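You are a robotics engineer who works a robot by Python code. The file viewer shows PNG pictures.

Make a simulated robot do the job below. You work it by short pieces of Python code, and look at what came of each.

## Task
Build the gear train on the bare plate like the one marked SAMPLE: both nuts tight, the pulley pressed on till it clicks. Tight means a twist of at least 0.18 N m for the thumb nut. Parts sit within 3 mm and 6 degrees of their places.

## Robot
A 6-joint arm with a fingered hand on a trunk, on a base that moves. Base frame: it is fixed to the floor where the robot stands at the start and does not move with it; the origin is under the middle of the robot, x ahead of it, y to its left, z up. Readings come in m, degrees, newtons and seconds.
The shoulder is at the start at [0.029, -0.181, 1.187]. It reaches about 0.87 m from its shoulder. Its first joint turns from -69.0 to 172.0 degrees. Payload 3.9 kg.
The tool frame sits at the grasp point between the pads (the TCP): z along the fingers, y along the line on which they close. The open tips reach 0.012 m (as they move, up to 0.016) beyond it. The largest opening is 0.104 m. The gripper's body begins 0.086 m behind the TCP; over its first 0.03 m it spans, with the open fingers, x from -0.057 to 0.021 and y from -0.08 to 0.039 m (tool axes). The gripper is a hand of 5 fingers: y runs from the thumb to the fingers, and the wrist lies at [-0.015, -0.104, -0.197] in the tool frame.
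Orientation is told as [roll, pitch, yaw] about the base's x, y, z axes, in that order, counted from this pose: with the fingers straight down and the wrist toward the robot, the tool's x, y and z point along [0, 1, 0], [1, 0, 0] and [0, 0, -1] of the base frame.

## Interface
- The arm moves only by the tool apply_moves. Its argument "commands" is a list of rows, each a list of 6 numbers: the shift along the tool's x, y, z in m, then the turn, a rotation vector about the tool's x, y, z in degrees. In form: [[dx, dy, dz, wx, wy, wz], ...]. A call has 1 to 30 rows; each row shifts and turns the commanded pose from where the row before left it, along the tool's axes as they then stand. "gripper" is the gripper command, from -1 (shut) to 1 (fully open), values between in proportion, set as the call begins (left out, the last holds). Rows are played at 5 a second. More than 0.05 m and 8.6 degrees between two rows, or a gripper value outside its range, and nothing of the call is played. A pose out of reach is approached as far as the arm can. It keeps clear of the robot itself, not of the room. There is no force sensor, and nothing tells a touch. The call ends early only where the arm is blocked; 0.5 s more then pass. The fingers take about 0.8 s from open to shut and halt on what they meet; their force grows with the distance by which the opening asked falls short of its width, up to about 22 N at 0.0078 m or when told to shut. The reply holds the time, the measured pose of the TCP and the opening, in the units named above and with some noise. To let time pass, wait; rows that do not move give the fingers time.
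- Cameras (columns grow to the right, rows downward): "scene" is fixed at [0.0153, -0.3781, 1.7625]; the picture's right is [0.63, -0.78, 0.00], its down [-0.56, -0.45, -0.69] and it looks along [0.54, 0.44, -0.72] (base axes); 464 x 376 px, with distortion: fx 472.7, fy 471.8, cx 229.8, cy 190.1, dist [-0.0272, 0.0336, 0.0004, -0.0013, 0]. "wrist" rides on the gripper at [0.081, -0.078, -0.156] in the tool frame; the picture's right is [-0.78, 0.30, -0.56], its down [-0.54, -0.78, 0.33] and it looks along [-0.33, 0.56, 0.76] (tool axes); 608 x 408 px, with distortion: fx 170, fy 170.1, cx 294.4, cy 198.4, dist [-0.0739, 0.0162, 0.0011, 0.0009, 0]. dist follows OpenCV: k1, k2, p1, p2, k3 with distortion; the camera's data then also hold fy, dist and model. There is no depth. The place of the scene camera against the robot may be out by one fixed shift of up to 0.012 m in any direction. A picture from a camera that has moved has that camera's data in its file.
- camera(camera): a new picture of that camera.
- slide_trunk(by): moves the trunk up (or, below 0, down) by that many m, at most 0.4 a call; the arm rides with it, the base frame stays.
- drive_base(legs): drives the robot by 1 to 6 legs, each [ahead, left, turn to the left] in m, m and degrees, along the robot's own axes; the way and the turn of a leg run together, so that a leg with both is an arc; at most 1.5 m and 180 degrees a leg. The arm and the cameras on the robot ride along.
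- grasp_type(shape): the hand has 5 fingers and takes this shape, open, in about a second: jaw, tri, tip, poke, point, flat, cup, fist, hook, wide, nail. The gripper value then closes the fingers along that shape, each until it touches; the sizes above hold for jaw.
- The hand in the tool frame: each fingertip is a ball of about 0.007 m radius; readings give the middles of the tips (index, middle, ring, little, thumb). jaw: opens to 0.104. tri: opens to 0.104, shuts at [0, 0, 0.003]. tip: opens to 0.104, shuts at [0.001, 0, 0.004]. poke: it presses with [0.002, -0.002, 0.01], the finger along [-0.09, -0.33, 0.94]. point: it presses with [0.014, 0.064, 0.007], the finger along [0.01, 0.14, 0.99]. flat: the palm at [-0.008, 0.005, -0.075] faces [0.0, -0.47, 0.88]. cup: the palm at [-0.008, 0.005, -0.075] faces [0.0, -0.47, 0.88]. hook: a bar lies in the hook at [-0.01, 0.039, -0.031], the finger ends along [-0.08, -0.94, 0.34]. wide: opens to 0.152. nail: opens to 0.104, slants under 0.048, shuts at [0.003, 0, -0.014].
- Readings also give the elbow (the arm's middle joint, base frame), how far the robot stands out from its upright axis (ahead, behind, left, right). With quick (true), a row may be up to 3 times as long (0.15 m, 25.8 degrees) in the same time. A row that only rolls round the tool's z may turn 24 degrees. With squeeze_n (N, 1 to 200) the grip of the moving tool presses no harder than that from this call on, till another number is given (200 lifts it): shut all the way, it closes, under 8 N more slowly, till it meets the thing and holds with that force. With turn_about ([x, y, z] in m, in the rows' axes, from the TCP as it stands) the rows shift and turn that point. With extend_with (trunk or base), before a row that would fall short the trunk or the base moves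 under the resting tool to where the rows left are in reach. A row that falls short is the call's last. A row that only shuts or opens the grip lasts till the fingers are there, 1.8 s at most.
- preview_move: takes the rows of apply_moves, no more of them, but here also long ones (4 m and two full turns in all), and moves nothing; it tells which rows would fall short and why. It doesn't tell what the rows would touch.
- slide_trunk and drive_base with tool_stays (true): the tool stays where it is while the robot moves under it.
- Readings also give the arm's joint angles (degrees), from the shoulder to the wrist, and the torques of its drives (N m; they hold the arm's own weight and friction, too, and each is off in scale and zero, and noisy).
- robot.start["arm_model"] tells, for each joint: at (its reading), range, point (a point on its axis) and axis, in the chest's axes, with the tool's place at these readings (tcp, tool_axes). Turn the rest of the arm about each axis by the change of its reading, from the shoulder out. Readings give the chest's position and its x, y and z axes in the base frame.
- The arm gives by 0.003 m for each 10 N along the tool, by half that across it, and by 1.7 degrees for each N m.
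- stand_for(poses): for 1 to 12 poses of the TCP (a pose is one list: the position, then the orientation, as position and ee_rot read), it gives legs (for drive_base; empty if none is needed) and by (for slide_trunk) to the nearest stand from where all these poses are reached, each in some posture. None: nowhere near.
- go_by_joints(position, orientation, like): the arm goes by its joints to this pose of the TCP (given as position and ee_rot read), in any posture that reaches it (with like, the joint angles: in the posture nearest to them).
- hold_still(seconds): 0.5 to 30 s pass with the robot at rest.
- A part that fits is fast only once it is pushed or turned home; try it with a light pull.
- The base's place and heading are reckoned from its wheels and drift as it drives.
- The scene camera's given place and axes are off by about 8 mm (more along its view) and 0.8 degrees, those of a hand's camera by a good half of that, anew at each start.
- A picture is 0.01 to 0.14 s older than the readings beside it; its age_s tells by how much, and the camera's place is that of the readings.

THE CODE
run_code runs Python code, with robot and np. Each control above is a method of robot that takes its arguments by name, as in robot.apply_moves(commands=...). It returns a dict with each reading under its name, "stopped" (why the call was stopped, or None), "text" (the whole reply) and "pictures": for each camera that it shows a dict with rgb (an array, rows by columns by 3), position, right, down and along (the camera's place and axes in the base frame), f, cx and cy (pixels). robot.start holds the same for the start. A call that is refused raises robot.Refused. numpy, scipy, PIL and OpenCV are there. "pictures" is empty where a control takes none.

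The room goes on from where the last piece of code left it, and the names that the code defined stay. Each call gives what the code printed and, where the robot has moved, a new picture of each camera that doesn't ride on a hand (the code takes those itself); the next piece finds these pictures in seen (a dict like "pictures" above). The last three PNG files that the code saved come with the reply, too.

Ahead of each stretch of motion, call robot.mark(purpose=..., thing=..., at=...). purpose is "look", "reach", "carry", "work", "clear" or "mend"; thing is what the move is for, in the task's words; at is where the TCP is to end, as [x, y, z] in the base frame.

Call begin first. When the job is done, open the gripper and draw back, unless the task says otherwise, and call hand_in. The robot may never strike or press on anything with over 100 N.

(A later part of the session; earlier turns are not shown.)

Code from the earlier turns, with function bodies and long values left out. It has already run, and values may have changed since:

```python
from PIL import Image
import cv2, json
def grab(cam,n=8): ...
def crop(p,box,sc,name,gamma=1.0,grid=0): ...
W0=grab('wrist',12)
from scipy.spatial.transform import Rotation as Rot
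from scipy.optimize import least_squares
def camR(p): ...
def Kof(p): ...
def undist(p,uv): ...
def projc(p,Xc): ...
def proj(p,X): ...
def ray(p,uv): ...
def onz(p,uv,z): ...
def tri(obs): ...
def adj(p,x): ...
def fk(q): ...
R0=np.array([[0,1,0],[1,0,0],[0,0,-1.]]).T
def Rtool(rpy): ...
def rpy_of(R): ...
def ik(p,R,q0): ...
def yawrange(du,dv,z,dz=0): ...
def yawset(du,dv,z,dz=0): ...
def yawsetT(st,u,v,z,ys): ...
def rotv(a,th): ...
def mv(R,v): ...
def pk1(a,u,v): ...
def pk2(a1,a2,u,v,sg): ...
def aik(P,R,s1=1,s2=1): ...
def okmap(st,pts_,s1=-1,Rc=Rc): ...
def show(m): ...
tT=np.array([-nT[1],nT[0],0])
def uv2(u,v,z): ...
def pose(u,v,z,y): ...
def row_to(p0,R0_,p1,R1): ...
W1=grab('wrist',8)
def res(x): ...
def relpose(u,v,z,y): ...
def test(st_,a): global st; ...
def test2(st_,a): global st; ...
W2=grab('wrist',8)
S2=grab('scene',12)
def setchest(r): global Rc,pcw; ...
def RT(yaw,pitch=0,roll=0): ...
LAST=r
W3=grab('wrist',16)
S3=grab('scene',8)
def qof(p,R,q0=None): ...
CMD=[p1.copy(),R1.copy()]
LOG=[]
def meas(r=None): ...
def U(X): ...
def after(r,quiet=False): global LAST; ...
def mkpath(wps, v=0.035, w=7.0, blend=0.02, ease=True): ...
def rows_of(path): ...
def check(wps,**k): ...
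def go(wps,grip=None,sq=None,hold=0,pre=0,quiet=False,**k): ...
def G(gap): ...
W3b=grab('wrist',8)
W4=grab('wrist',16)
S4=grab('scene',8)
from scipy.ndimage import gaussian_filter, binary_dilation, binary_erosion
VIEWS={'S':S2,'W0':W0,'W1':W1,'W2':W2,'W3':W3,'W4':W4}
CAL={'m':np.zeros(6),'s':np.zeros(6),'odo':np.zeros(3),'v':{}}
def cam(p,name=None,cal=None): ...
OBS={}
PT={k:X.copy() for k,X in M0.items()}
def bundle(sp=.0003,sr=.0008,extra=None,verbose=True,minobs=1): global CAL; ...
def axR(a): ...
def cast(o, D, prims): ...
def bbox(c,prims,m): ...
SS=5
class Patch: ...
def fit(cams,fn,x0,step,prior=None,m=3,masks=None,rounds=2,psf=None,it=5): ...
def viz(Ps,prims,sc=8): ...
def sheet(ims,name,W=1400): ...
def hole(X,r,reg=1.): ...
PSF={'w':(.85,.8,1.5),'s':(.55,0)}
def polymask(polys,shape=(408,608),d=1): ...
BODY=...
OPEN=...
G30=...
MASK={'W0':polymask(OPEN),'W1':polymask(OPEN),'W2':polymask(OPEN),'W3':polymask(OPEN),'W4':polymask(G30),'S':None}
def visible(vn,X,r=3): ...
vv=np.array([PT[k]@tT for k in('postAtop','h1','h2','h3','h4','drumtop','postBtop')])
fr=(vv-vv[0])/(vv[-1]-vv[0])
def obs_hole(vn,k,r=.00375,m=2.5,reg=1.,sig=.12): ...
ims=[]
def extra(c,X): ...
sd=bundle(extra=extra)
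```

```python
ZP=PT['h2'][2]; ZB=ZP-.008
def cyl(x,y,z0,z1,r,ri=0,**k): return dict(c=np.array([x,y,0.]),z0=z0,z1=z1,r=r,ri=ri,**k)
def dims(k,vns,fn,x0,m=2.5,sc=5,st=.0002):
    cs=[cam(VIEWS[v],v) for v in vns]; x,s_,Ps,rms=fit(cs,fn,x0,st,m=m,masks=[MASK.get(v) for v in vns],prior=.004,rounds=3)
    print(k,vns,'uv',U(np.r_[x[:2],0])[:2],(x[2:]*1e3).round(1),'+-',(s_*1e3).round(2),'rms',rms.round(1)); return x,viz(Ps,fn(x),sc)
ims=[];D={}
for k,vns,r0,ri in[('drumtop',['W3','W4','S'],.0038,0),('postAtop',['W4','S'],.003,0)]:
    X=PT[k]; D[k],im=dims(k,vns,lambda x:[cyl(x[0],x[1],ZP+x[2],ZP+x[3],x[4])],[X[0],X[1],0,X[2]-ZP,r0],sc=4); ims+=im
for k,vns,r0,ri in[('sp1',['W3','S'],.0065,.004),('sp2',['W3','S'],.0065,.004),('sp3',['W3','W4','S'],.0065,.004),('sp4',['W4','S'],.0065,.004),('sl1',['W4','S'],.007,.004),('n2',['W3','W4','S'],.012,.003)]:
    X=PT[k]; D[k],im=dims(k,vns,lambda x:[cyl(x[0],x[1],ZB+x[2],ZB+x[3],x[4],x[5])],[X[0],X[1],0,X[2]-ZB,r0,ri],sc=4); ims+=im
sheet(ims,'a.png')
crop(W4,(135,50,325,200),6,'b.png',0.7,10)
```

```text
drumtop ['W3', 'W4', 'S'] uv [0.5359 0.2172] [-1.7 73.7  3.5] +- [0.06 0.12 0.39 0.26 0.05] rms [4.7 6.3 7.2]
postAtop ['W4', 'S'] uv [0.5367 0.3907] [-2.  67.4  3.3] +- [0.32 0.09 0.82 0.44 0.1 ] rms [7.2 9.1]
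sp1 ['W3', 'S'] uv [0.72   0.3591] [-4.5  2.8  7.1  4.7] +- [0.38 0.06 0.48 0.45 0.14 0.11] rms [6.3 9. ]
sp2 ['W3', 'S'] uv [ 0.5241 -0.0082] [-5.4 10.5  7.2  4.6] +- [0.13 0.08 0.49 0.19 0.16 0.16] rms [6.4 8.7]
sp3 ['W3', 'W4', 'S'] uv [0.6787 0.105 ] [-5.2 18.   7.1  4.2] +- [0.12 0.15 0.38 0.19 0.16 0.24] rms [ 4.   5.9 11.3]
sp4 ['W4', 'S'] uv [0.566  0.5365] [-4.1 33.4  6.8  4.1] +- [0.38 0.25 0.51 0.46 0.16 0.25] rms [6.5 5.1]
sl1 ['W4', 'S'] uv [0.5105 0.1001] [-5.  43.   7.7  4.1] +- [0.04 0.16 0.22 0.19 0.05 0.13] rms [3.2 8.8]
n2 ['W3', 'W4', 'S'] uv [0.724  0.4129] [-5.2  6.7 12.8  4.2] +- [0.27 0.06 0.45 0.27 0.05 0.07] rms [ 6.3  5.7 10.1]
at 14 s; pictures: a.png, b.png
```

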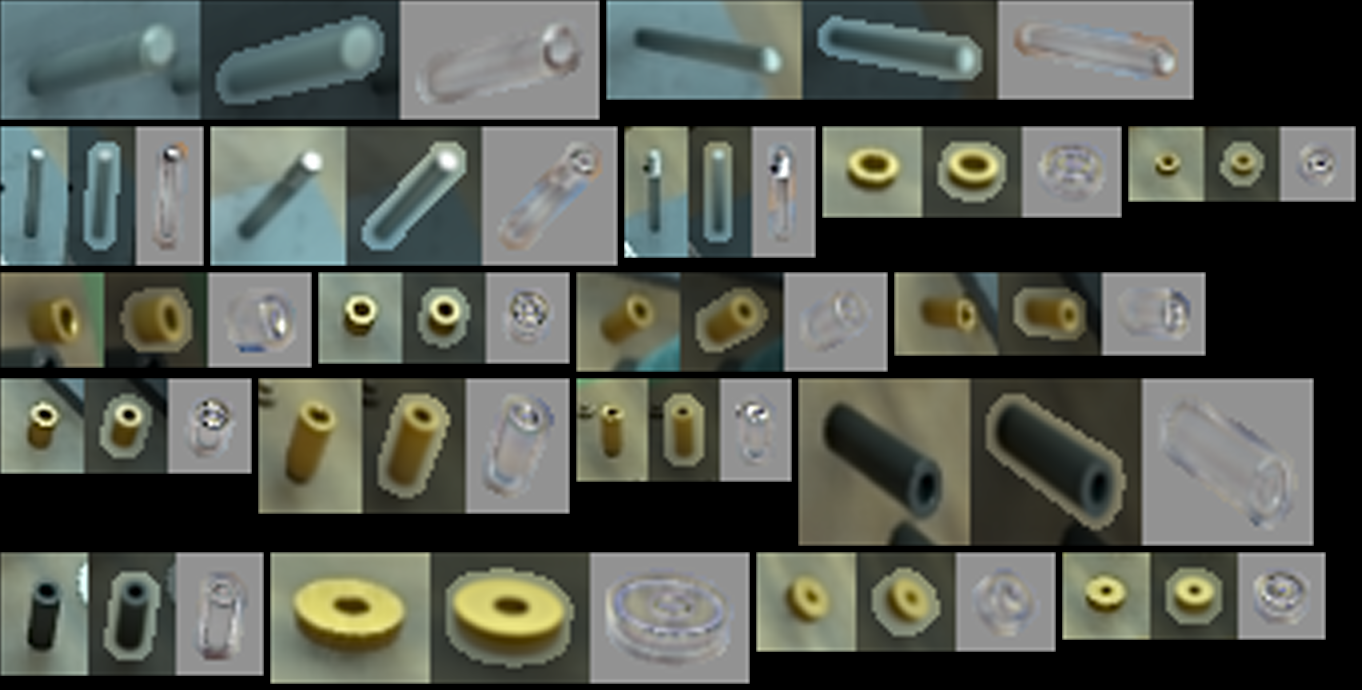

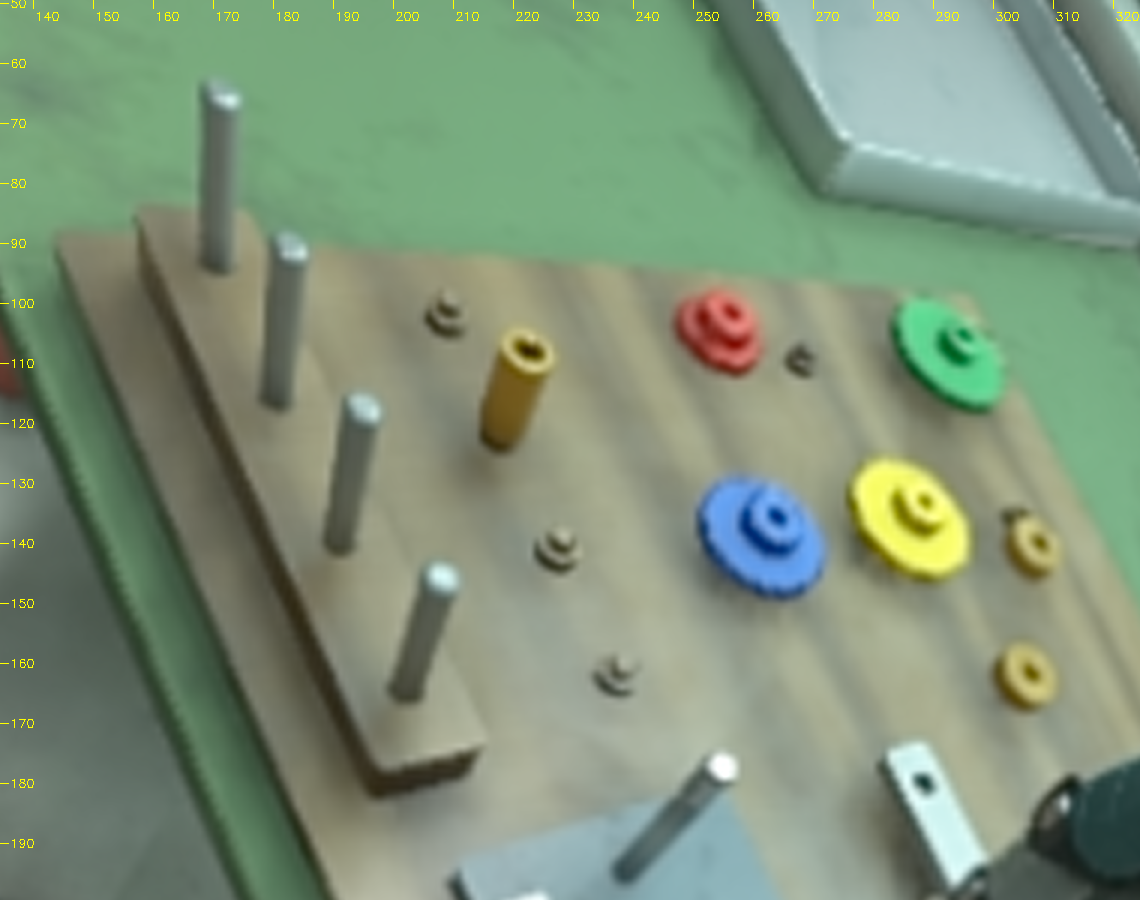

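```python
for i,(a,b) in enumerate(zip([(207.5,145.3),(194.3,117.3),(182.3,90.7),(171,65.3)],[(193.6,179.4),(186.2,168.8),(179,158.6),(172.2,149.3)])):
    X,e=tri([(cam(W4,'W4'),np.array(a)),(cam(S2),np.array(b))]); PT[f'r{i+1}']=X; OBS[('W4',f'r{i+1}')]=(np.array(a),.4); OBS[('S',f'r{i+1}')]=(np.array(b),.3); print(U(X),e)
# tool <-> nominal camera
for W_,lg in[(W3b,LOG[0][2]),(W4,LOG[1][2])]:
    p,R=meas(lg); print(R.T@(W_['position']-p),(R.T@camR(W_)).T.ravel())
print(R0.T@(W0['position']-robot.start['position']))
def tipsw(r): p,R=meas(r); return p+np.array(r['fingertips'])@R.T
def mark(c,box,sc,X,rad=None,name=None,col=(255,0,0),base=None):
    o=crop(c,box,sc,None,.6,10) if base is None else base
    for x in np.reshape(X,(-1,3)):
        u=(proj(c,x)[0]-box[:2]+.5)*sc; rr=2 if rad is None else rad/np.linalg.norm(x-c['position'])*c['f']*sc
        cv2.circle(o,(int(u[0]),int(u[1])),int(rr),col,1,cv2.LINE_AA)
    if name: Image.fromarray(o).save(name)
    return o
a=mark(cam(W4,'W4'),(270,190,325,270),11,tipsw(LOG[1][2])[[0,1,4]],.007); b=mark(cam(W3b,'W3'),(255,170,335,310),7,tipsw(LOG[0][2])[[0,1,4]],.007)
sheet([a,b],'a.png')
a=mark(cam(S4),(205,165,275,225),9,tipsw(LOG[1][2])[[0,1,4]],.007); b=mark(cam(S3),(260,170,345,235),9,meas(LOG[0][2])[0]+np.array(robot.start['fingertips'])@meas(LOG[0][2])[1].T,.007)
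sheet([a,b],'b.png')
```

```text
[0.5023 0.4522 0.9069] [array([ 0.0903, -0.0365]), array([-0.0367,  0.0294])]
[0.5004 0.4913 0.9116] [array([ 0.4117, -0.1699]), array([-0.1591,  0.1402])]
[0.5455 0.6456 0.8026] [array([-0.019 , -0.0097]), array([0.0118, 0.0014])]
[0.5056 0.5901 0.8998] [array([ 0.197 , -0.0112]), array([-0.0806,  0.045 ])]
[ 0.0822 -0.0775 -0.1566] [-0.7765  0.2939 -0.5573 -0.5339 -0.7767  0.3343 -0.3346  0.5571  0.76  ]
[ 0.0795 -0.0774 -0.1563] [-0.7758  0.2962 -0.5572 -0.5359 -0.7754  0.3339 -0.3331  0.5577  0.7603]
[ 0.0805 -0.0787 -0.1542]
at 14 s; pictures: a.png, b.png
```

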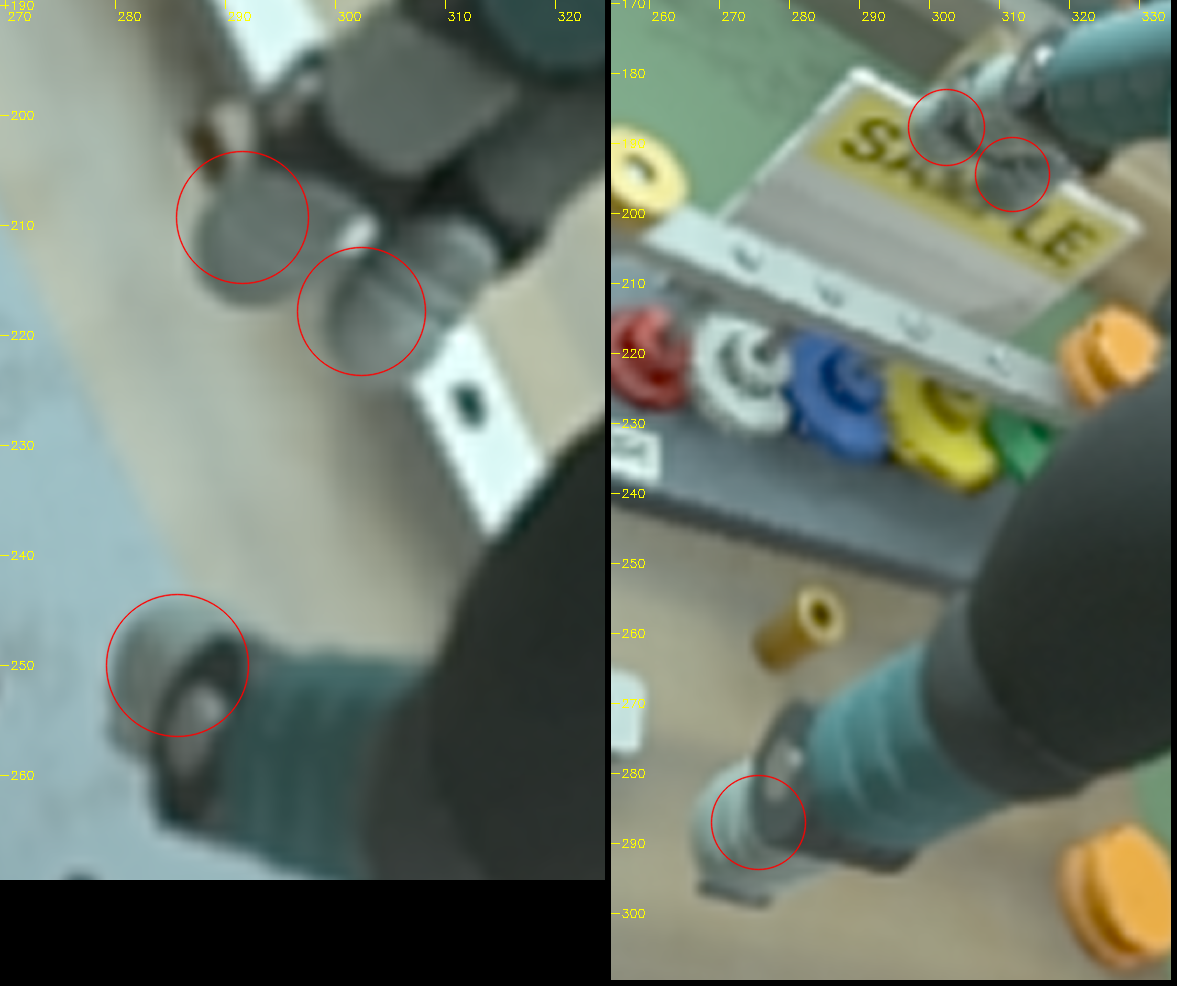

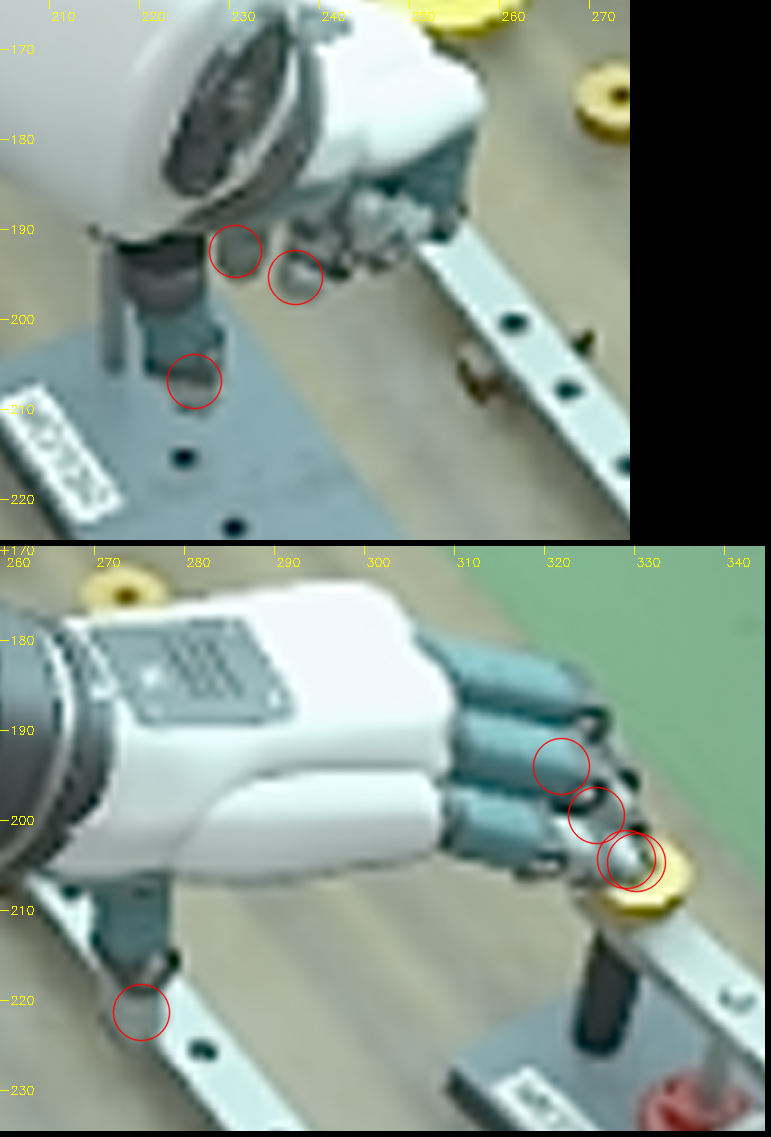

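```python
print(W3['position'],W3b['position'],np.degrees(Rot.from_matrix(camR(W3).T@camR(W3b)).as_rotvec()))
print(repr(robot.camera(camera='wrist')['pictures']['wrist']['position'].tolist()))
VIEWS['W3b']=W3b; MASK['W3b']=MASK['W3']
for k in('h2','h3','h4','b0','b3','b6'):
    a=OBS[('W3',k)][0]; obs_hole('W3b',k,r=.004 if k[0]=='h' else .0042,m=2.5 if k[0]=='h' else 1.5,reg=1 if k[0]=='h' else .4); b=OBS.pop(('W3b',k))[0]
    print(k,(b-a).round(2),(proj(cam(W3b),PT[k])-proj(cam(W3),PT[k])).round(2))
del VIEWS['W3b']
RD=[(W0,robot.start),(W1,{'position':[0.3368,-0.3907,1.3942],'ee_rot':[0.2,-0.1,0.0]}),(W2,{'position':[0.5367,0.0615,1.3952],'ee_rot':[0.1,-0.1,-18.5]}),(W3,{'position':[0.655,-0.0631,0.9892],'ee_rot':[0.0,-21.9,-32.4]}),(W3b,LOG[0][2]),(W4,LOG[1][2])]
Rm=Rot.from_matrix([meas(l)[1].T@camR(w) for w,l in RD]).mean().as_matrix()
for w,l in RD:
    p,R=meas(l); Rt=camR(w)@Rm.T; print((R.T@(w['position']-p)*1e3).round(1),(Rt.T@(w['position']-p)*1e3).round(1),Rot.from_matrix(R.T@Rt).as_rotvec(degrees=True).round(2))
```

```text
[0.589  0.076  1.1057] [0.5891 0.0763 1.106 ] [0.0049 0.0153 0.0153]
[0.5132, 0.1493, 1.1105]
h2 [0.68 0.18] [[0.62 0.08]]
h3 [0.46 0.13] [[0.39 0.1 ]]
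h4 [0.25 0.16] [[0.27 0.09]]
b0 [0.34 0.49] [[0.33 0.32]]
b3 [0.14 0.17] [[0.15 0.21]]
b6 [-0.01  0.3 ] [[0.05 0.13]]
[  80.8  -78.4 -154.2] [  80.4  -78.5 -154.3] [ 0.07 -0.17 -0.1 ]
[  81.   -76.7 -155.6] [  81.   -77.1 -155.4] [0.09 0.01 0.06]
[  81.6  -76.8 -155.2] [  81.9  -77.1 -154.9] [ 0.09  0.09 -0.01]
[  82.1  -77.4 -156.7] [  82.1  -77.3 -156.8] [-0.08  0.02  0.06]
[  82.2  -77.5 -156.6] [  82.1  -77.3 -156.7] [-0.1   0.02  0.07]
[  79.5  -77.4 -156.3] [  79.7  -77.1 -156.4] [-0.07  0.02 -0.08]
at 14 s; pictures: none, as the robot has not moved
```

```python
TM=np.array([.081,-.0777,-.1556]); RM=Rm.copy()
def tool(W): R=camR(W)@RM.T; return W['position']-R@TM,R
def tipsW(W): p,R=tool(W); return p+np.array(W['tips'])@R.T
def look(name,n=16,scene=True):
    W=grab('wrist',n); W['tips']=np.array(LAST['fingertips']); W['cmd']=(CMD[0].copy(),CMD[1].copy()); W['rd']=LAST['position']; W['tq']=LAST['joint torques']; VIEWS[name]=W
    if scene: W['S']=grab('scene',4)
    p,R=tool(W); print(name,'tool',U(p),'err mm',(U(p-CMD[0])*1e3).round(2),'deg',U(Rot.from_matrix(R@CMD[1].T).as_rotvec(degrees=True)).round(2),'tips',(W['tips'][[0,1,4]]*1e3).round(1).tolist()); return W
W4['tips']=np.array(LOG[1][2]['fingertips']); W3b['tips']=np.array(LOG[0][2]['fingertips']); W3['tips']=np.array(robot.start['fingertips'])
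print(U(tool(W4)[0]),U(tool(W3)[0]))
r=go([(uv2(.508,.425,.953),RT(55)),(uv2(.503,.454,.935),RT(60))])
W5=look('W5')
crop(W5,(0,0,608,408),2,'a.png',0.8)
mark(cam(W5),(200,130,380,330),5.5,tipsW(W5)[[0,1,4]],.007,'b.png')
```

```text
[0.5297 0.311  0.9554] [0.6305 0.1901 0.9904]
t 15.7 uvz [0.5007 0.4551 0.9369] rpy [0.1, 0.0, 37.7] err mm [-2.3  1.1  1.9] deg [ 0.05  0.09 -0.1 ] gap 0.0297 q [-0.3, 17.5, 0.0, 123.3, 45.8, -93.0, -37.3] 
W5 tool [0.5011 0.4549 0.9364] err mm [-1.92  0.85  1.44] deg [ 0.2   0.08 -0.15] tips [[9.1, 22.4, 3.6], [-8.6, 21.4, 4.5], [-0.8, -23.3, 3.2]]
at 16 s; pictures: scene, a.png, b.png
```

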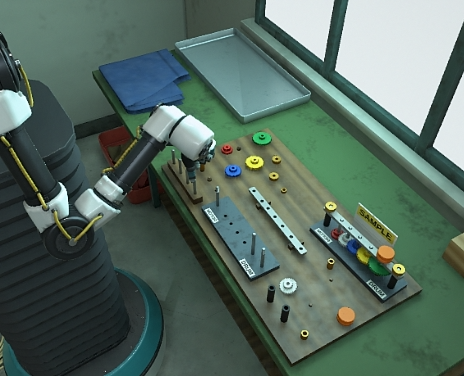

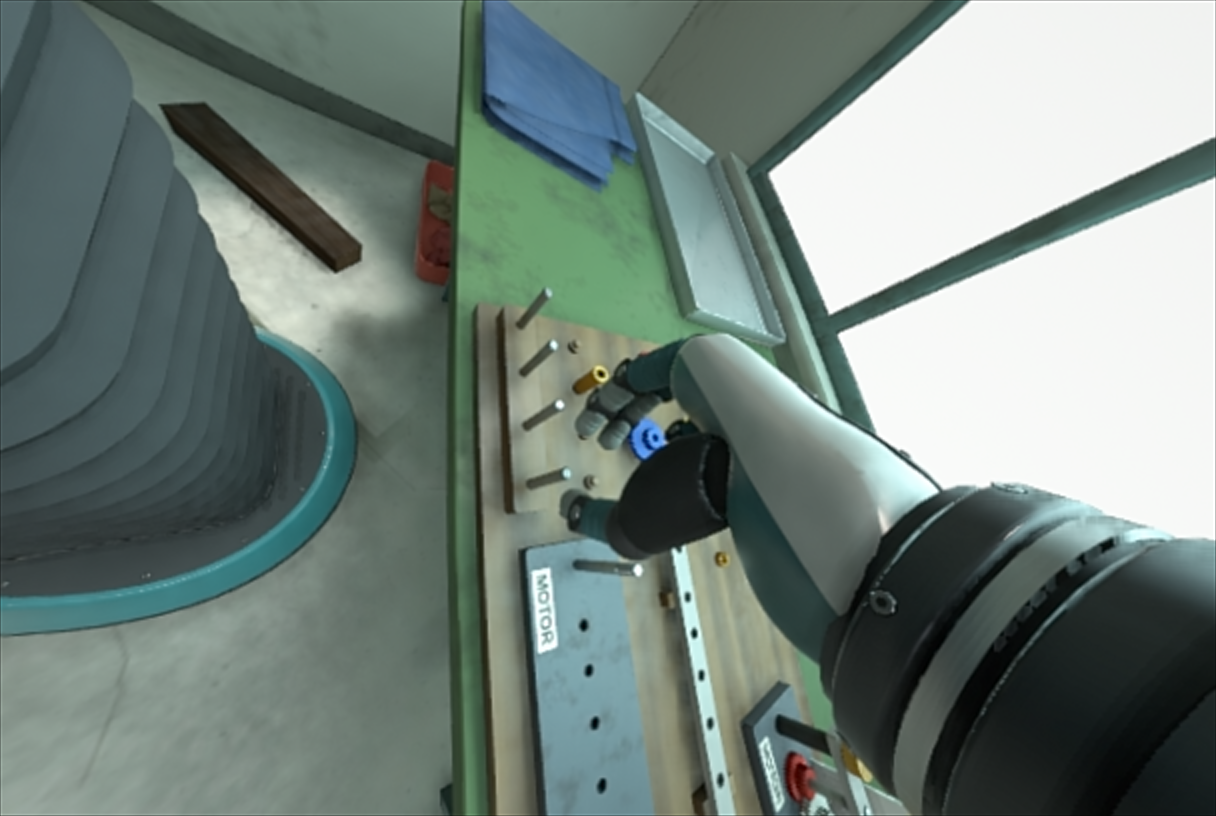

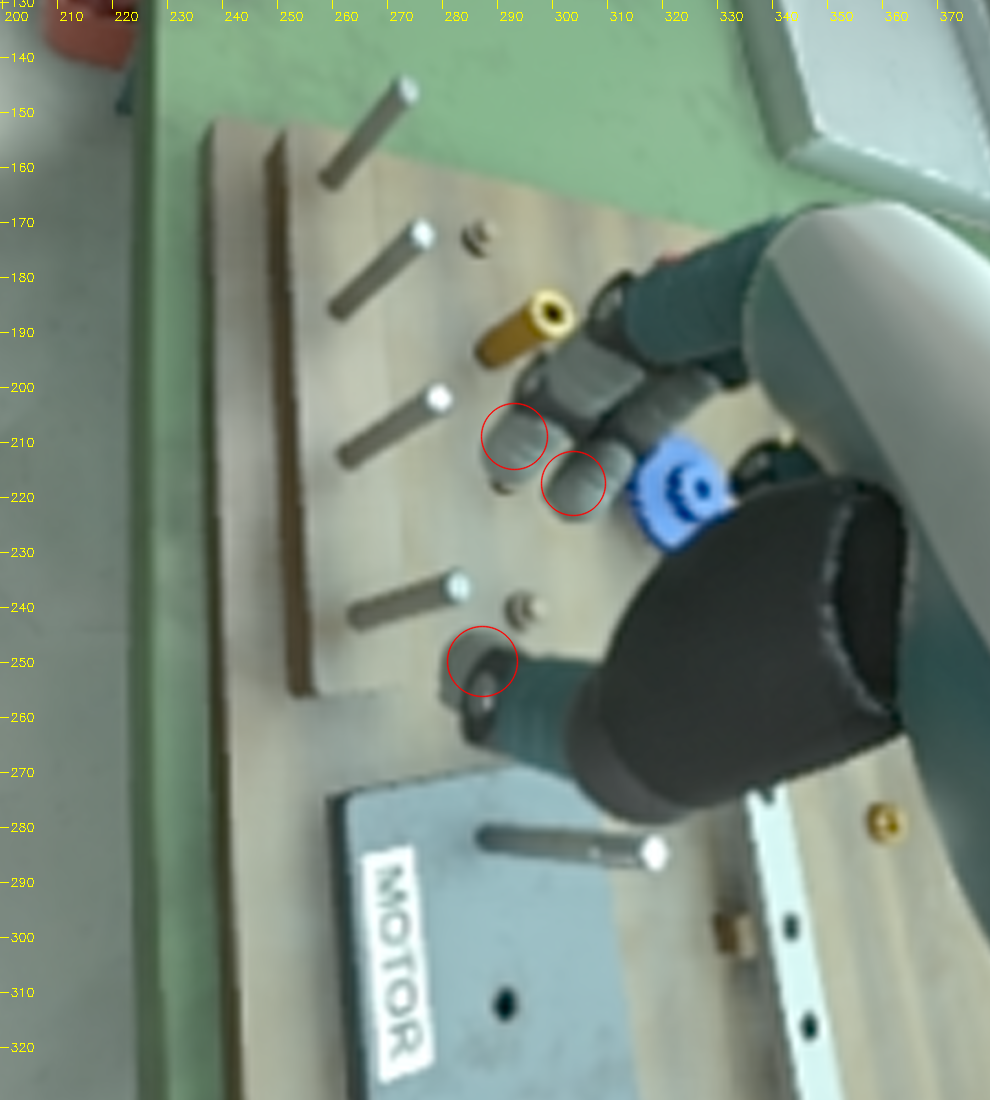

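```python
MASK['W5']=MASK['W4']
ZB=ZP-.012
SHAPE={'drumtop':(.074,.0035,0),'postAtop':(.068,.0033,0),'postBtop':(.068,.0033,0),'sp1':(.0075,.007,.0043),'sp2':(.015,.007,.0043),'sp3':(.0225,.007,.0043),'sp4':(.03,.007,.0043),'sl1':(.047,.0077,.0042),'sl2':(.047,.0077,.0042),'n1':(.008,.0128,.004),'n2':(.008,.0128,.004)}
for i in range(1,5): SHAPE[f'r{i}']=(.05,.0035,0)
def obs_obj(vn,k,sig=.2,X=None,sc=4):
    c=cam(VIEWS[vn],vn); X=PT[k] if X is None else X; h,r_,ri=SHAPE[k]; fn=lambda x:[cyl(x[0],x[1],X[2]-x[2],X[2],x[3],ri)]; st=np.linalg.norm(X-c['position'])/c['f']*.12
    x,s_,Ps,rms=fit([c],fn,[X[0],X[1],h,r_],st,m=2.5,masks=[MASK.get(vn)],prior=[.005,.005,.003,.0005],rounds=3); OBS[(vn,k)]=(proj(c,[x[0],x[1],X[2]])[0],sig); return viz(Ps,fn(x),sc)[0],x
for i,a in enumerate([(282.4,235.8),(279,201.6),(276,171.6),(273.3,145.7)]):
    k=f'r{i+1}'; OBS[('W5',k)]=(np.array(a),.4); PT[k]=tri([(cam(W4),OBS[('W4',k)][0]),(cam(W5),np.array(a))])[0]
OBS[('W5','postAtop')]=(np.array([318.2,284.3]),.4); OBS[('W5','sp4')]=(np.array([299.6,186.1]),.4); OBS[('W5','blue')]=(np.array([326.8,218]),.4); OBS[('W5','sp1')]=(np.array([360.7,279]),.5)
for k in['h1','h2','h3','h4']+[f'b{i}' for i in range(1,5)]:
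    if visible('W5',PT[k]): obs_hole('W5',k,r=.004 if k[0]=='h' else .0043,m=2.5 if k[0]=='h' else 1.5,reg=1 if k[0]=='h' else .4,sig=(.1 if k[0]=='h' else .2))
sd=bundle(sp=.00008,sr=.0001,extra=extra,verbose=False)
ims=[]
for vn in('S','W3','W4','W5'):
    for k in SHAPE:
        if (vn,k) in OBS and not(vn=='W3' and k in('sl1','sl2')):
            im,x=obs_obj(vn,k,sig=.2); 
            if vn=='W5': ims.append(im); print(k,x[2:]*1e3)
sheet(ims,'a.png')
sd=bundle(sp=.00008,sr=.0001,extra=extra)
for k in sd: print(k,U(PT[k]),(sd[k]*1e3).round(1))
```

```text
postAtop [69.4462  3.3135]
sp1 [6.9832 6.8142]
sp4 [36.592   6.7551]
r1 [56.2101  3.2606]
r2 [54.4251  2.9532]
r3 [52.5809  3.22  ]
r4 [52.7892  3.424 ]
cost 122.8102068153024 n 175
mount mm [-2.6621  1.4008  5.7898] +- [0.5667 1.0211 1.2169] deg [-0.1858  0.3386 -0.3053] +- [0.05   0.053  0.0778]
scene [ 0.006   0.0203 -0.003  -0.0146 -0.0022 -0.0171] odo [-0.001   0.0127 -0.0068]
S rms 0.15 d mm [0. 0. 0.] deg [0. 0. 0.] []
W0 rms 0.3 d mm [0.05 0.06 0.08] deg [ 0.006 -0.005  0.   ] []
W1 rms 0.37 d mm [-0.05 -0.06 -0.05] deg [-0.005  0.005 -0.   ] []
W2 rms 0.32 d mm [-0.02 -0.04  0.  ] deg [-0.003  0.001 -0.001] []
W3 rms 0.15 d mm [ 0.01 -0.01 -0.02] deg [-0.     0.     0.001] []
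W4 rms 0.34 d mm [0.01 0.13 0.07] deg [ 0.004 -0.001 -0.003] [('h4', [-0.4, 0.3])]
W5 rms 0.27 d mm [ 0.01 -0.05 -0.08] deg [-0.002  0.     0.003] [('r1', [-0.7, 0.2]), ('r4', [-0.7, 0.2])]
b0 [0.6429 0.3841 0.8562] [0.7 0.8 1.8]
b1 [0.6426 0.3434 0.8562] [0.6 0.9 1.8]
b2 [0.6424 0.3145 0.8562] [0.6 0.9 1.8]
b3 [0.6422 0.2826 0.8562] [0.5 0.9 1.8]
b4 [0.642  0.2478 0.8562] [0.5 0.9 1.8]
b5 [0.6417 0.2101 0.8562] [0.5 1.  1.8]
b6 [0.6414 0.1695 0.8562] [0.5 1.1 1.8]
bc [ 0.4667 -0.0465  0.8434] [3.3 1.7 8.9]
blue [0.6373 0.4871 0.8572] [1.4 1.  2. ]
drumtop [0.5365 0.2167 0.925 ] [0.3 0.9 1.8]
green [0.7801 0.5625 0.86  ] [2.6 1.9 2.6]
h1 [0.5375 0.3496 0.8501] [0.4 0.7 1.9]
h2 [0.5372 0.3208 0.8501] [0.4 0.7 1.9]
h3 [0.5369 0.2889 0.8501] [0.4 0.7 1.9]
h4 [0.5365 0.254  0.8501] [0.3 0.8 1.9]
n1 [0.7692 0.4652 0.8496] [1.5 1.  1.9]
n2 [0.725  0.4122 0.8496] [1.2 1.  1.9]
postAtop [0.5376 0.3904 0.9179] [0.5 0.7 1.7]
postBtop [0.536  0.1757 0.9179] [0.3 0.9 1.7]
pul [ 0.6268 -0.0162  0.8534] [0.7 1.4 2.1]
r1 [0.5042 0.4519 0.9044] [0.7 0.7 1.8]
r2 [0.5048 0.4964 0.9033] [0.9 0.8 1.8]
r3 [0.5054 0.5411 0.9025] [1.1 1.  1.9]
r4 [0.5059 0.5863 0.9016] [1.4 1.4 2.1]
red [0.6666 0.5733 0.8538] [2.4 1.9 2.7]
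sl1 [0.5109 0.0993 0.8851] [0.3 1.  1.9]
sl2 [0.5101 0.0446 0.8851] [0.5 1.1 1.9]
sn1 [0.7424 0.2048 0.9215] [1.3 1.3 2. ]
sn2 [ 0.7641 -0.0073  0.9138] [ 9.7  1.7 11.9]
sp1 [0.7219 0.3586 0.8444] [0.9 1.  1.8]
sp2 [ 0.5238 -0.0096  0.8525] [0.4 1.1 2. ]
sp3 [0.6795 0.1038 0.8603] [0.5 1.2 1.9]
sp4 [0.5693 0.5394 0.8724] [1.1 0.9 1.8]
white [0.5607 0.1073 0.8553] [0.6 1.1 2.1]
yel [0.7065 0.4856 0.8577] [2.2 1.6 2.5]
at 16 s; pictures: a.png
```

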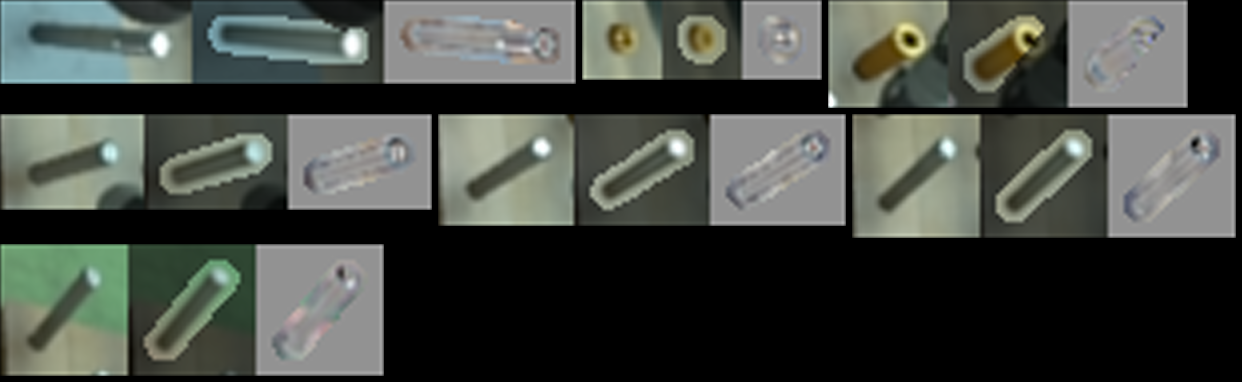

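```python
import copy
sv=(copy.deepcopy(CAL),copy.deepcopy(PT))
sd=bundle(sp=.0007,sr=.0015,extra=extra)
for k in('h1','h4','r1','r2','r3','r4','sp1','sp2','sp3','sp4','drumtop','postAtop'): print(k,U(PT[k]),(sd[k]*1e3).round(1))
for df in(-1,1):
    CAL,PT=copy.deepcopy(sv[0]),copy.deepcopy(sv[1])
    for v in VIEWS:
        if v!='S': VIEWS[v]['f']=170+df; VIEWS[v]['fy']=170.1+df
    print('df',df); sd=bundle(sp=.00008,sr=.0001,extra=extra)
for v in VIEWS:
    if v!='S': VIEWS[v]['f']=170.; VIEWS[v]['fy']=170.1
CAL,PT=copy.deepcopy(sv[0]),copy.deepcopy(sv[1])
```

```text
cost 65.93089214137116 n 175
mount mm [-1.7517  0.5399  3.5513] +- [1.3584 1.8027 2.1385] deg [-0.213   0.2172 -0.3255] +- [0.1361 0.1414 0.1907]
scene [ 0.0092  0.0218 -0.0028 -0.0133 -0.0007 -0.016 ] odo [ 0.0007  0.0134 -0.0067]
S rms 0.14 d mm [0. 0. 0.] deg [0. 0. 0.] []
W0 rms 0.24 d mm [0.05 0.15 0.18] deg [ 0.085  0.017 -0.036] []
W1 rms 0.28 d mm [-0.05 -0.13 -0.09] deg [-0.049  0.072  0.033] []
W2 rms 0.27 d mm [-0.21 -0.34  0.11] deg [-0.051  0.017 -0.05 ] []
W3 rms 0.14 d mm [0.15 0.03 0.04] deg [0.001 0.012 0.02 ] []
W4 rms 0.31 d mm [0.05 0.6  0.43] deg [ 0.087 -0.043 -0.096] []
W5 rms 0.12 d mm [ 0.02 -0.33 -0.86] deg [-0.032 -0.066  0.16 ] []
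h1 [0.5359 0.3504 0.8537] [1.1 1.5 2.8]
h4 [0.5351 0.2554 0.8537] [1.  1.4 2.8]
r1 [0.5023 0.4515 0.9091] [1.4 1.5 2.8]
r2 [0.5026 0.4953 0.9084] [1.6 1.7 2.9]
r3 [0.5028 0.5391 0.908 ] [1.8 1.8 2.9]
r4 [0.5034 0.5833 0.9075] [2.1 2.1 3. ]
sp1 [0.7195 0.3597 0.8474] [1.6 2.  2.9]
sp2 [ 0.5229 -0.0072  0.8555] [1.4 1.6 2.9]
sp3 [0.6775 0.1058 0.8632] [1.5 1.8 2.8]
sp4 [0.5668 0.5385 0.8769] [1.8 1.9 2.9]
drumtop [0.5352 0.218  0.928 ] [1.  1.4 2.8]
postAtop [0.536  0.391  0.9212] [1.2 1.5 2.8]
df -1
cost 124.16303968596259 n 175
mount mm [-2.5021  2.2405  8.5439] +- [0.573  1.039  1.2328] deg [-0.2098  0.5195 -0.0892] +- [0.0481 0.054  0.0759]
scene [-0.0003  0.017  -0.0071 -0.012  -0.0071 -0.0204] odo [-0.0042  0.0113 -0.0072]
S rms 0.16 d mm [0. 0. 0.] deg [0. 0. 0.] []
W0 rms 0.28 d mm [0.04 0.06 0.08] deg [ 0.006 -0.005  0.001] []
W1 rms 0.35 d mm [-0.04 -0.06 -0.05] deg [-0.006  0.005 -0.001] []
W2 rms 0.35 d mm [-0.01 -0.05  0.01] deg [-0.003  0.    -0.001] []
W3 rms 0.18 d mm [0.02 0.01 0.02] deg [ 0.    -0.     0.001] []
W4 rms 0.32 d mm [-0.05  0.08  0.01] deg [ 0.004  0.001 -0.004] [('h4', [-0.5, 0.3])]
W5 rms 0.28 d mm [ 0.04 -0.03 -0.06] deg [-0.002 -0.     0.004] [('r1', [-0.7, 0.2]), ('r4', [-0.8, 0.3])]
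df 1
cost 143.33049611904053 n 175
mount mm [-2.6943  0.3701  2.8063] +- [0.5858 1.0373 1.2263] deg [-0.1674  0.1518 -0.5284] +- [0.0539 0.0529 0.082 ]
scene [ 0.0127  0.0238  0.0012 -0.0173  0.0028 -0.0137] odo [ 0.0023  0.0143 -0.0063]
S rms 0.15 d mm [0. 0. 0.] deg [0. 0. 0.] []
W0 rms 0.33 d mm [0.05 0.05 0.09] deg [ 0.006 -0.006 -0.   ] []
W1 rms 0.39 d mm [-0.05 -0.05 -0.05] deg [-0.005  0.006  0.   ] []
W2 rms 0.3 d mm [-0.04 -0.03 -0.  ] deg [-0.002  0.003 -0.001] []
W3 rms 0.17 d mm [-0.   -0.03 -0.07] deg [-0.     0.001  0.001] []
W4 rms 0.38 d mm [0.07 0.19 0.15] deg [ 0.005 -0.003 -0.002] [('h4', [-0.3, 0.3])]
W5 rms 0.26 d mm [-0.03 -0.06 -0.09] deg [-0.002  0.001  0.002] [('r1', [-0.7, 0.2]), ('r4', [-0.7, 0.2]), ('h4', [0.2, -0.3])]
at 16 s; pictures: none, as the robot has not moved
```

```python
sd=bundle(sp=.0007,sr=.0015,extra=extra,verbose=False)
def camtool():
    # true camera in the tool frame
    return TM+RM@CAL['m'][:3], RM@Rot.from_rotvec(CAL['m'][3:]).as_matrix()
def toolof(c):
    t,Rr=camtool(); R=camR(c)@Rr.T; return c['position']-R@t,R
def tcam(W=None):
    t,Rr=camtool(); q=dict(W or W5); q['position']=t; q['right'],q['down'],q['along']=Rr.T; return q
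def onx(uv,x):
    c=tcam(); d=ray(c,uv)[0]; return c['position']+d*(x-c['position'][0])/d[0]
for nm,uv,x in[('idx tip',(292.5,211.4),.009),('idx DIP',(296,199),.016),('idx PIP',(309,184),.017),('mid tip',(304.7,218.8),-.0086),('thumb tip',(285.6,250.6),-.001),('thumb IP',(287,255),.007),('thumb MCP',(313,265),.0)]: print(nm,(onx(uv,x)*1e3).round(1))
c=cam(W5,'W5'); p,R=toolof(c); print(U(p),U(CMD[0])); print([(R.T@(PT[f'r{i}']-p)*1e3).round(1) for i in(1,2)],camtool()[0])
```

```text
idx tip [ 9.  18.4  1.3]
idx DIP [ 16.   26.6 -11. ]
idx PIP [ 17.   38.  -30.3]
mid tip [-8.6 18.5  0.2]
thumb tip [ -1. -24.   5.]
thumb IP [  7.  -33.9 -15.7]
thumb MCP [  0.  -41.1 -46.8]
[0.5014 0.4548 0.9357] [0.503 0.454 0.935]
[array([-2.5, -2.5, 26.6]), array([19.1, 35.5, 27.5])] [ 0.0809 -0.0767 -0.1517]
at 16 s; pictures: none, as the robot has not moved
```

```python
Rg=RT(60); ptar=PT['r1']-Rg@np.array([.0002,.001,-.008]); err=p-CMD[0]
robot.mark(purpose='reach',thing='first shaft',at=ptar.tolist())
r=go([(ptar-err*.6+[0,0,.012],Rg,.015),(ptar-err*.6,Rg,.01)],grip=G(.018))
W6=look('W6')
def handmask(W,d=1):
    c=tcam(W); T=W['tips']; polys=[BODY]; th=np.linspace(0,2*np.pi,14)
    def circ(X,r): u=proj(c,X)[0]; return u+np.c_[np.cos(th),np.sin(th)]*r/np.linalg.norm(X-c['position'])*170
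    for i in(0,1):
        t=T[i]; mid=np.array([t[0],t[1]*.62+.024,-.03]); kn=np.array([t[0],.04,-.07])
        polys.append(cv2.convexHull(np.r_[circ(t+[0,-.003,-.002],.007),circ(t,.0065),circ(mid,.009)].astype(np.float32))[:,0].round()); polys.append(cv2.convexHull(np.r_[circ(mid,.009),circ(kn,.011)].astype(np.float32))[:,0].round())
    t=T[4]; ip=np.array([t[0],t[1]*.85-.012,-.016]); mc=np.array([0,t[1]*.5-.03,-.05])
    polys.append(cv2.convexHull(np.r_[circ(t+[0,0,.001],.007),circ(ip,.0085)].astype(np.float32))[:,0].round()); polys.append(cv2.convexHull(np.r_[circ(ip,.0085),circ(mc,.011)].astype(np.float32))[:,0].round())
    polys.append(cv2.convexHull(np.r_[circ(mc,.015),circ(mc*[1,.6,1.7],.022)].astype(np.float32))[:,0].round())
    return polymask(polys,d=d)
def ovl(W,box=(230,170,350,320),sc=7,mask=None):
    o=crop(W,box,sc,None,.65,10)
    if mask is not None:
        m=cv2.resize(mask[box[1]:box[3],box[0]:box[2]].astype(np.uint8),None,fx=sc,fy=sc,interpolation=cv2.INTER_NEAREST); cv2.drawContours(o,cv2.findContours(m,cv2.RETR_LIST,cv2.CHAIN_APPROX_SIMPLE)[0],-1,(255,0,255),1)
    return o
MASK['W6']=handmask(W6)
o=ovl(W6,mask=MASK['W6']); mark(cam(W6),(230,170,350,320),7,[PT['r1'],PT['r2']],.0035,'a.png',base=o)
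```

```text
t 16.9 uvz [0.5025 0.4505 0.9001] rpy [0.2, 0.0, 37.7] err mm [-0.4  0.4 -0.5] deg [ 0.1   0.17 -0.1 ] gap 0.0165 q [-2.1, 16.7, 0.0, 118.4, 44.8, -88.3, -41.9] 
W6 tool [0.5023 0.4487 0.9011] err mm [-0.67 -1.33  0.5 ] deg [ 0.14  0.28 -0.19] tips [[9.3, 16.2, 4.3], [-8.7, 15.2, 4.3], [0.2, -15.5, 2.5]]
at 17 s; pictures: scene, a.png
```

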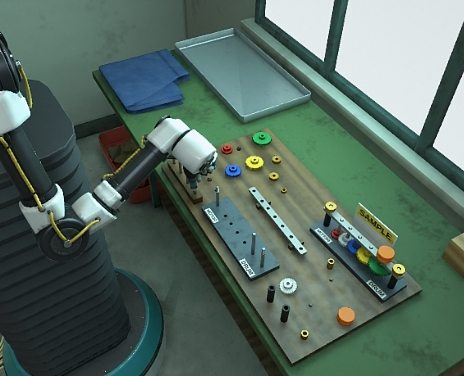

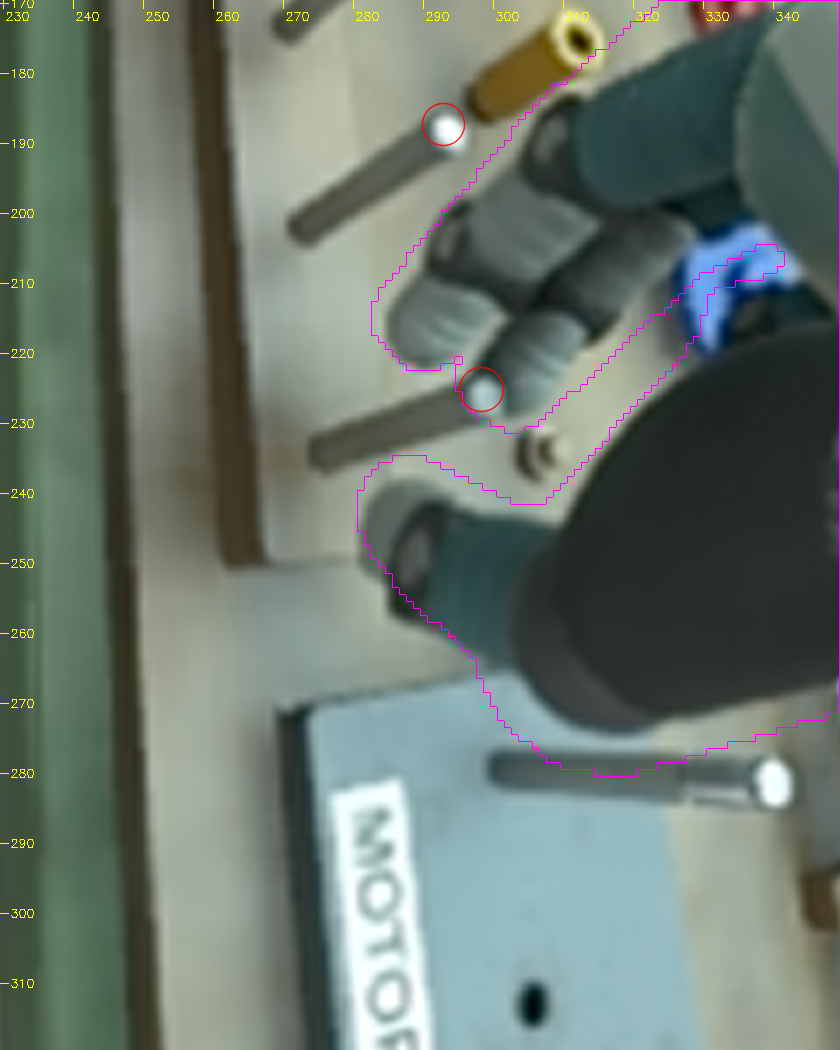

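```python
def regview(vn,sp=.0007,sr=.0015,w=None,verbose=True):
    kk=[k for a,k in OBS if a==vn]; X=np.array([PT[k] for k in kk]); uv=np.array([OBS[(vn,k)][0] for k in kk]); sg=np.array([OBS[(vn,k)][1] for k in kk])[:,None]
    def res(d):
        CAL['v'][vn]=d; return np.r_[((proj(cam(VIEWS[vn],vn),X)-uv)/sg).ravel(),d[:3]/sp,d[3:]/sr]
    o=least_squares(res,np.zeros(6),loss='soft_l1',f_scale=2.,x_scale=1e-3); res(o.x); c=cam(VIEWS[vn],vn); e=proj(c,X)-uv; p,R=toolof(c)
    if verbose: print(vn,'n',len(kk),'rms',np.sqrt((e**2).mean()).round(2),[(k,x.round(1).tolist()) for k,x,s in zip(kk,e,sg) if np.abs(x).max()>2.5*s],'true tool',U(p),'vs cam',(U(p-tool(VIEWS[vn])[0])*1e3).round(1),'vs reading',(U(p-VIEWS[vn]['rd'])*1e3).round(1),'vs cmd',(U(p-VIEWS[vn]['cmd'][0])*1e3).round(1))
    return c
HOLES=['h1','h2','h3','h4']+[f'b{i}' for i in range(7)]; OBJS=['drumtop','postAtop','postBtop','sp1','sp2','sp3','sp4','sl1','sl2','n1','n2','r1','r2','r3','r4']
def register(vn,skip=(),show=None,far=.42):
    W=VIEWS[vn]
    if vn not in MASK: MASK[vn]=handmask(W)
    ims=[]
    for rep in range(2):
        for k in HOLES+OBJS:
            if k in skip or np.linalg.norm(PT[k]-W['position'])>far or not visible(vn,PT[k],4): continue
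            try:
                if k in HOLES: im=obs_hole(vn,k,r=.004 if k[0]=='h' else .0043,m=2.5 if k[0]=='h' else 1.5,reg=1 if k[0]=='h' else .4,sig=(.1 if k[0]=='h' else .2))
                elif rep: im,_=obs_obj(vn,k)
                if rep: ims.append(im)
            except Exception as ex: print('fail',k,ex)
        if any(a==vn for a,_ in OBS): c=regview(vn,verbose=bool(rep))
    if show: sheet(ims,show)
    return cam(W,vn)
MASK['W6']=polymask([BODY,[(284,216),(292,198),(308,182),(342,168),(336,200),(305,229),(301,229),(301,221)],[(281,243),(288,238),(310,243),(340,268),(316,275),(284,257)]])
c=register('W6',skip=['r1'],show='a.png'); obs_obj('W6','r1'); sd=bundle(sp=.0007,sr=.0015,extra=extra)
c=cam(W6,'W6'); p,R=toolof(c); print(U(p),(R.T@(PT['r1']-p)*1e3).round(1),camtool()[0])
```

```text
W6 n 11 rms 0.12 [] true tool [0.502  0.4501 0.9013] vs cam [-0.3  1.4  0.2] vs reading [-0.6 -0.4  1.2] vs cmd [-1.   0.   0.7]
cost 76.47175142921537 n 187
mount mm [-1.3316 -0.0728  3.0676] +- [1.3312 1.7291 2.0761] deg [-0.2024  0.2542 -0.3451] +- [0.1323 0.1344 0.1843]
scene [ 0.01    0.0228 -0.0023 -0.0135 -0.0004 -0.0166] odo [ 0.0006  0.0144 -0.0075]
S rms 0.14 d mm [0. 0. 0.] deg [0. 0. 0.] []
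W0 rms 0.24 d mm [0.06 0.13 0.18] deg [ 0.085  0.019 -0.037] []
W1 rms 0.28 d mm [-0.06 -0.12 -0.12] deg [-0.047  0.081  0.033] []
W2 rms 0.27 d mm [-0.29 -0.26  0.05] deg [-0.032  0.034 -0.061] []
W3 rms 0.15 d mm [ 0.2  -0.    0.09] deg [ 0.01   0.01  -0.006] []
W4 rms 0.32 d mm [0.04 0.45 0.51] deg [ 0.084 -0.023 -0.146] []
W5 rms 0.09 d mm [ 0.14 -0.81 -0.76] deg [-0.032 -0.04   0.115] []
W6 rms 0.15 d mm [-0.1   0.53 -0.03] deg [ 0.021 -0.083  0.1  ] []
[0.5021 0.4495 0.9013] [ 0.6  1.8 -9.7] [ 0.081  -0.0763 -0.1525]
at 17 s; pictures: a.png
```

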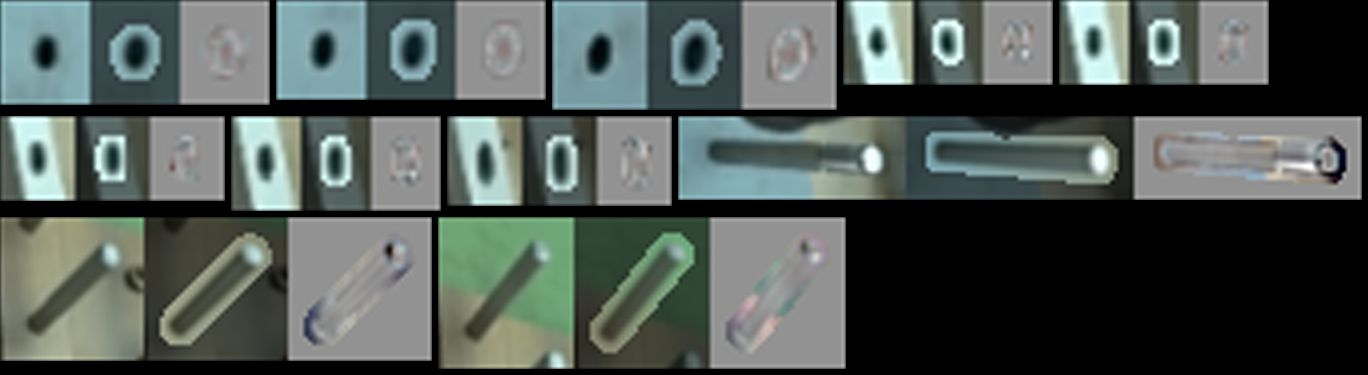

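```python
def grip(g,sq=None,quiet=False,n=1):
    kw={} if sq is None else {'squeeze_n':sq}
    r=after(robot.apply_moves(commands=[[0.]*6]*n,gripper=float(g),**kw),quiet); return r
r=grip(-1,9); print(r['text'])
W7=look('W7'); sheet([ovl(W6,(260,195,325,260),9),ovl(W7,(260,195,325,260),9)],'a.png')
```

```text
t 18.1 uvz [0.5025 0.4505 0.9003] rpy [0.1, 0.0, 37.7] err mm [-0.4  0.4 -0.3] deg [ 0.05  0.09 -0.1 ] gap 0.0 q [-2.1, 16.7, 0.0, 118.5, 44.8, -88.3, -41.9] 
time_s: 18.1
position: [0.6355, 0.2272, 0.9003]
ee_rot: [0.1, 0.0, 37.7]
finger_gap: 0.0
shape: tri
fingertips: [[0.009, 0.0028, 0.0042], [-0.0085, 0.0059, 0.0043], [-0.0246, -0.0069, -0.0567], [-0.0358, -0.008, -0.0628], [-0.0006, -0.007, 0.0031]]
joint angles: [-2.1, 16.7, 0.0, 118.5, 44.8, -88.3, -41.9]
joint torques: [5.28, 4.36, 1.89, 6.01, -0.27, 0.77, -0.01]
elbow: [0.2789, 0.2676, 1.0201]
joints allow a turn about the tool's z of: [30.0, -40.0]
trunk travel left (down, up): [-0.443, 0.014]
robot x, y, heading: [0.3402, 0.5396, -18.7]
stands out: [0.443, 0.313, 0.291, 0.348]
chest position: [0.3107, 0.5452, 1.3391]
chest axes: [[0.9483, -0.3173, -0.001], [0.3173, 0.9483, 0.0025], [0.0002, -0.0027, 1.0]]
W7 tool [0.5023 0.4487 0.9013] err mm [-0.63 -1.35  0.62] deg [ 0.14  0.27 -0.2 ] tips [[9.0, 2.8, 4.2], [-8.5, 5.9, 4.3], [-0.6, -7.0, 3.1]]
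at 18 s; pictures: scene, a.png
```

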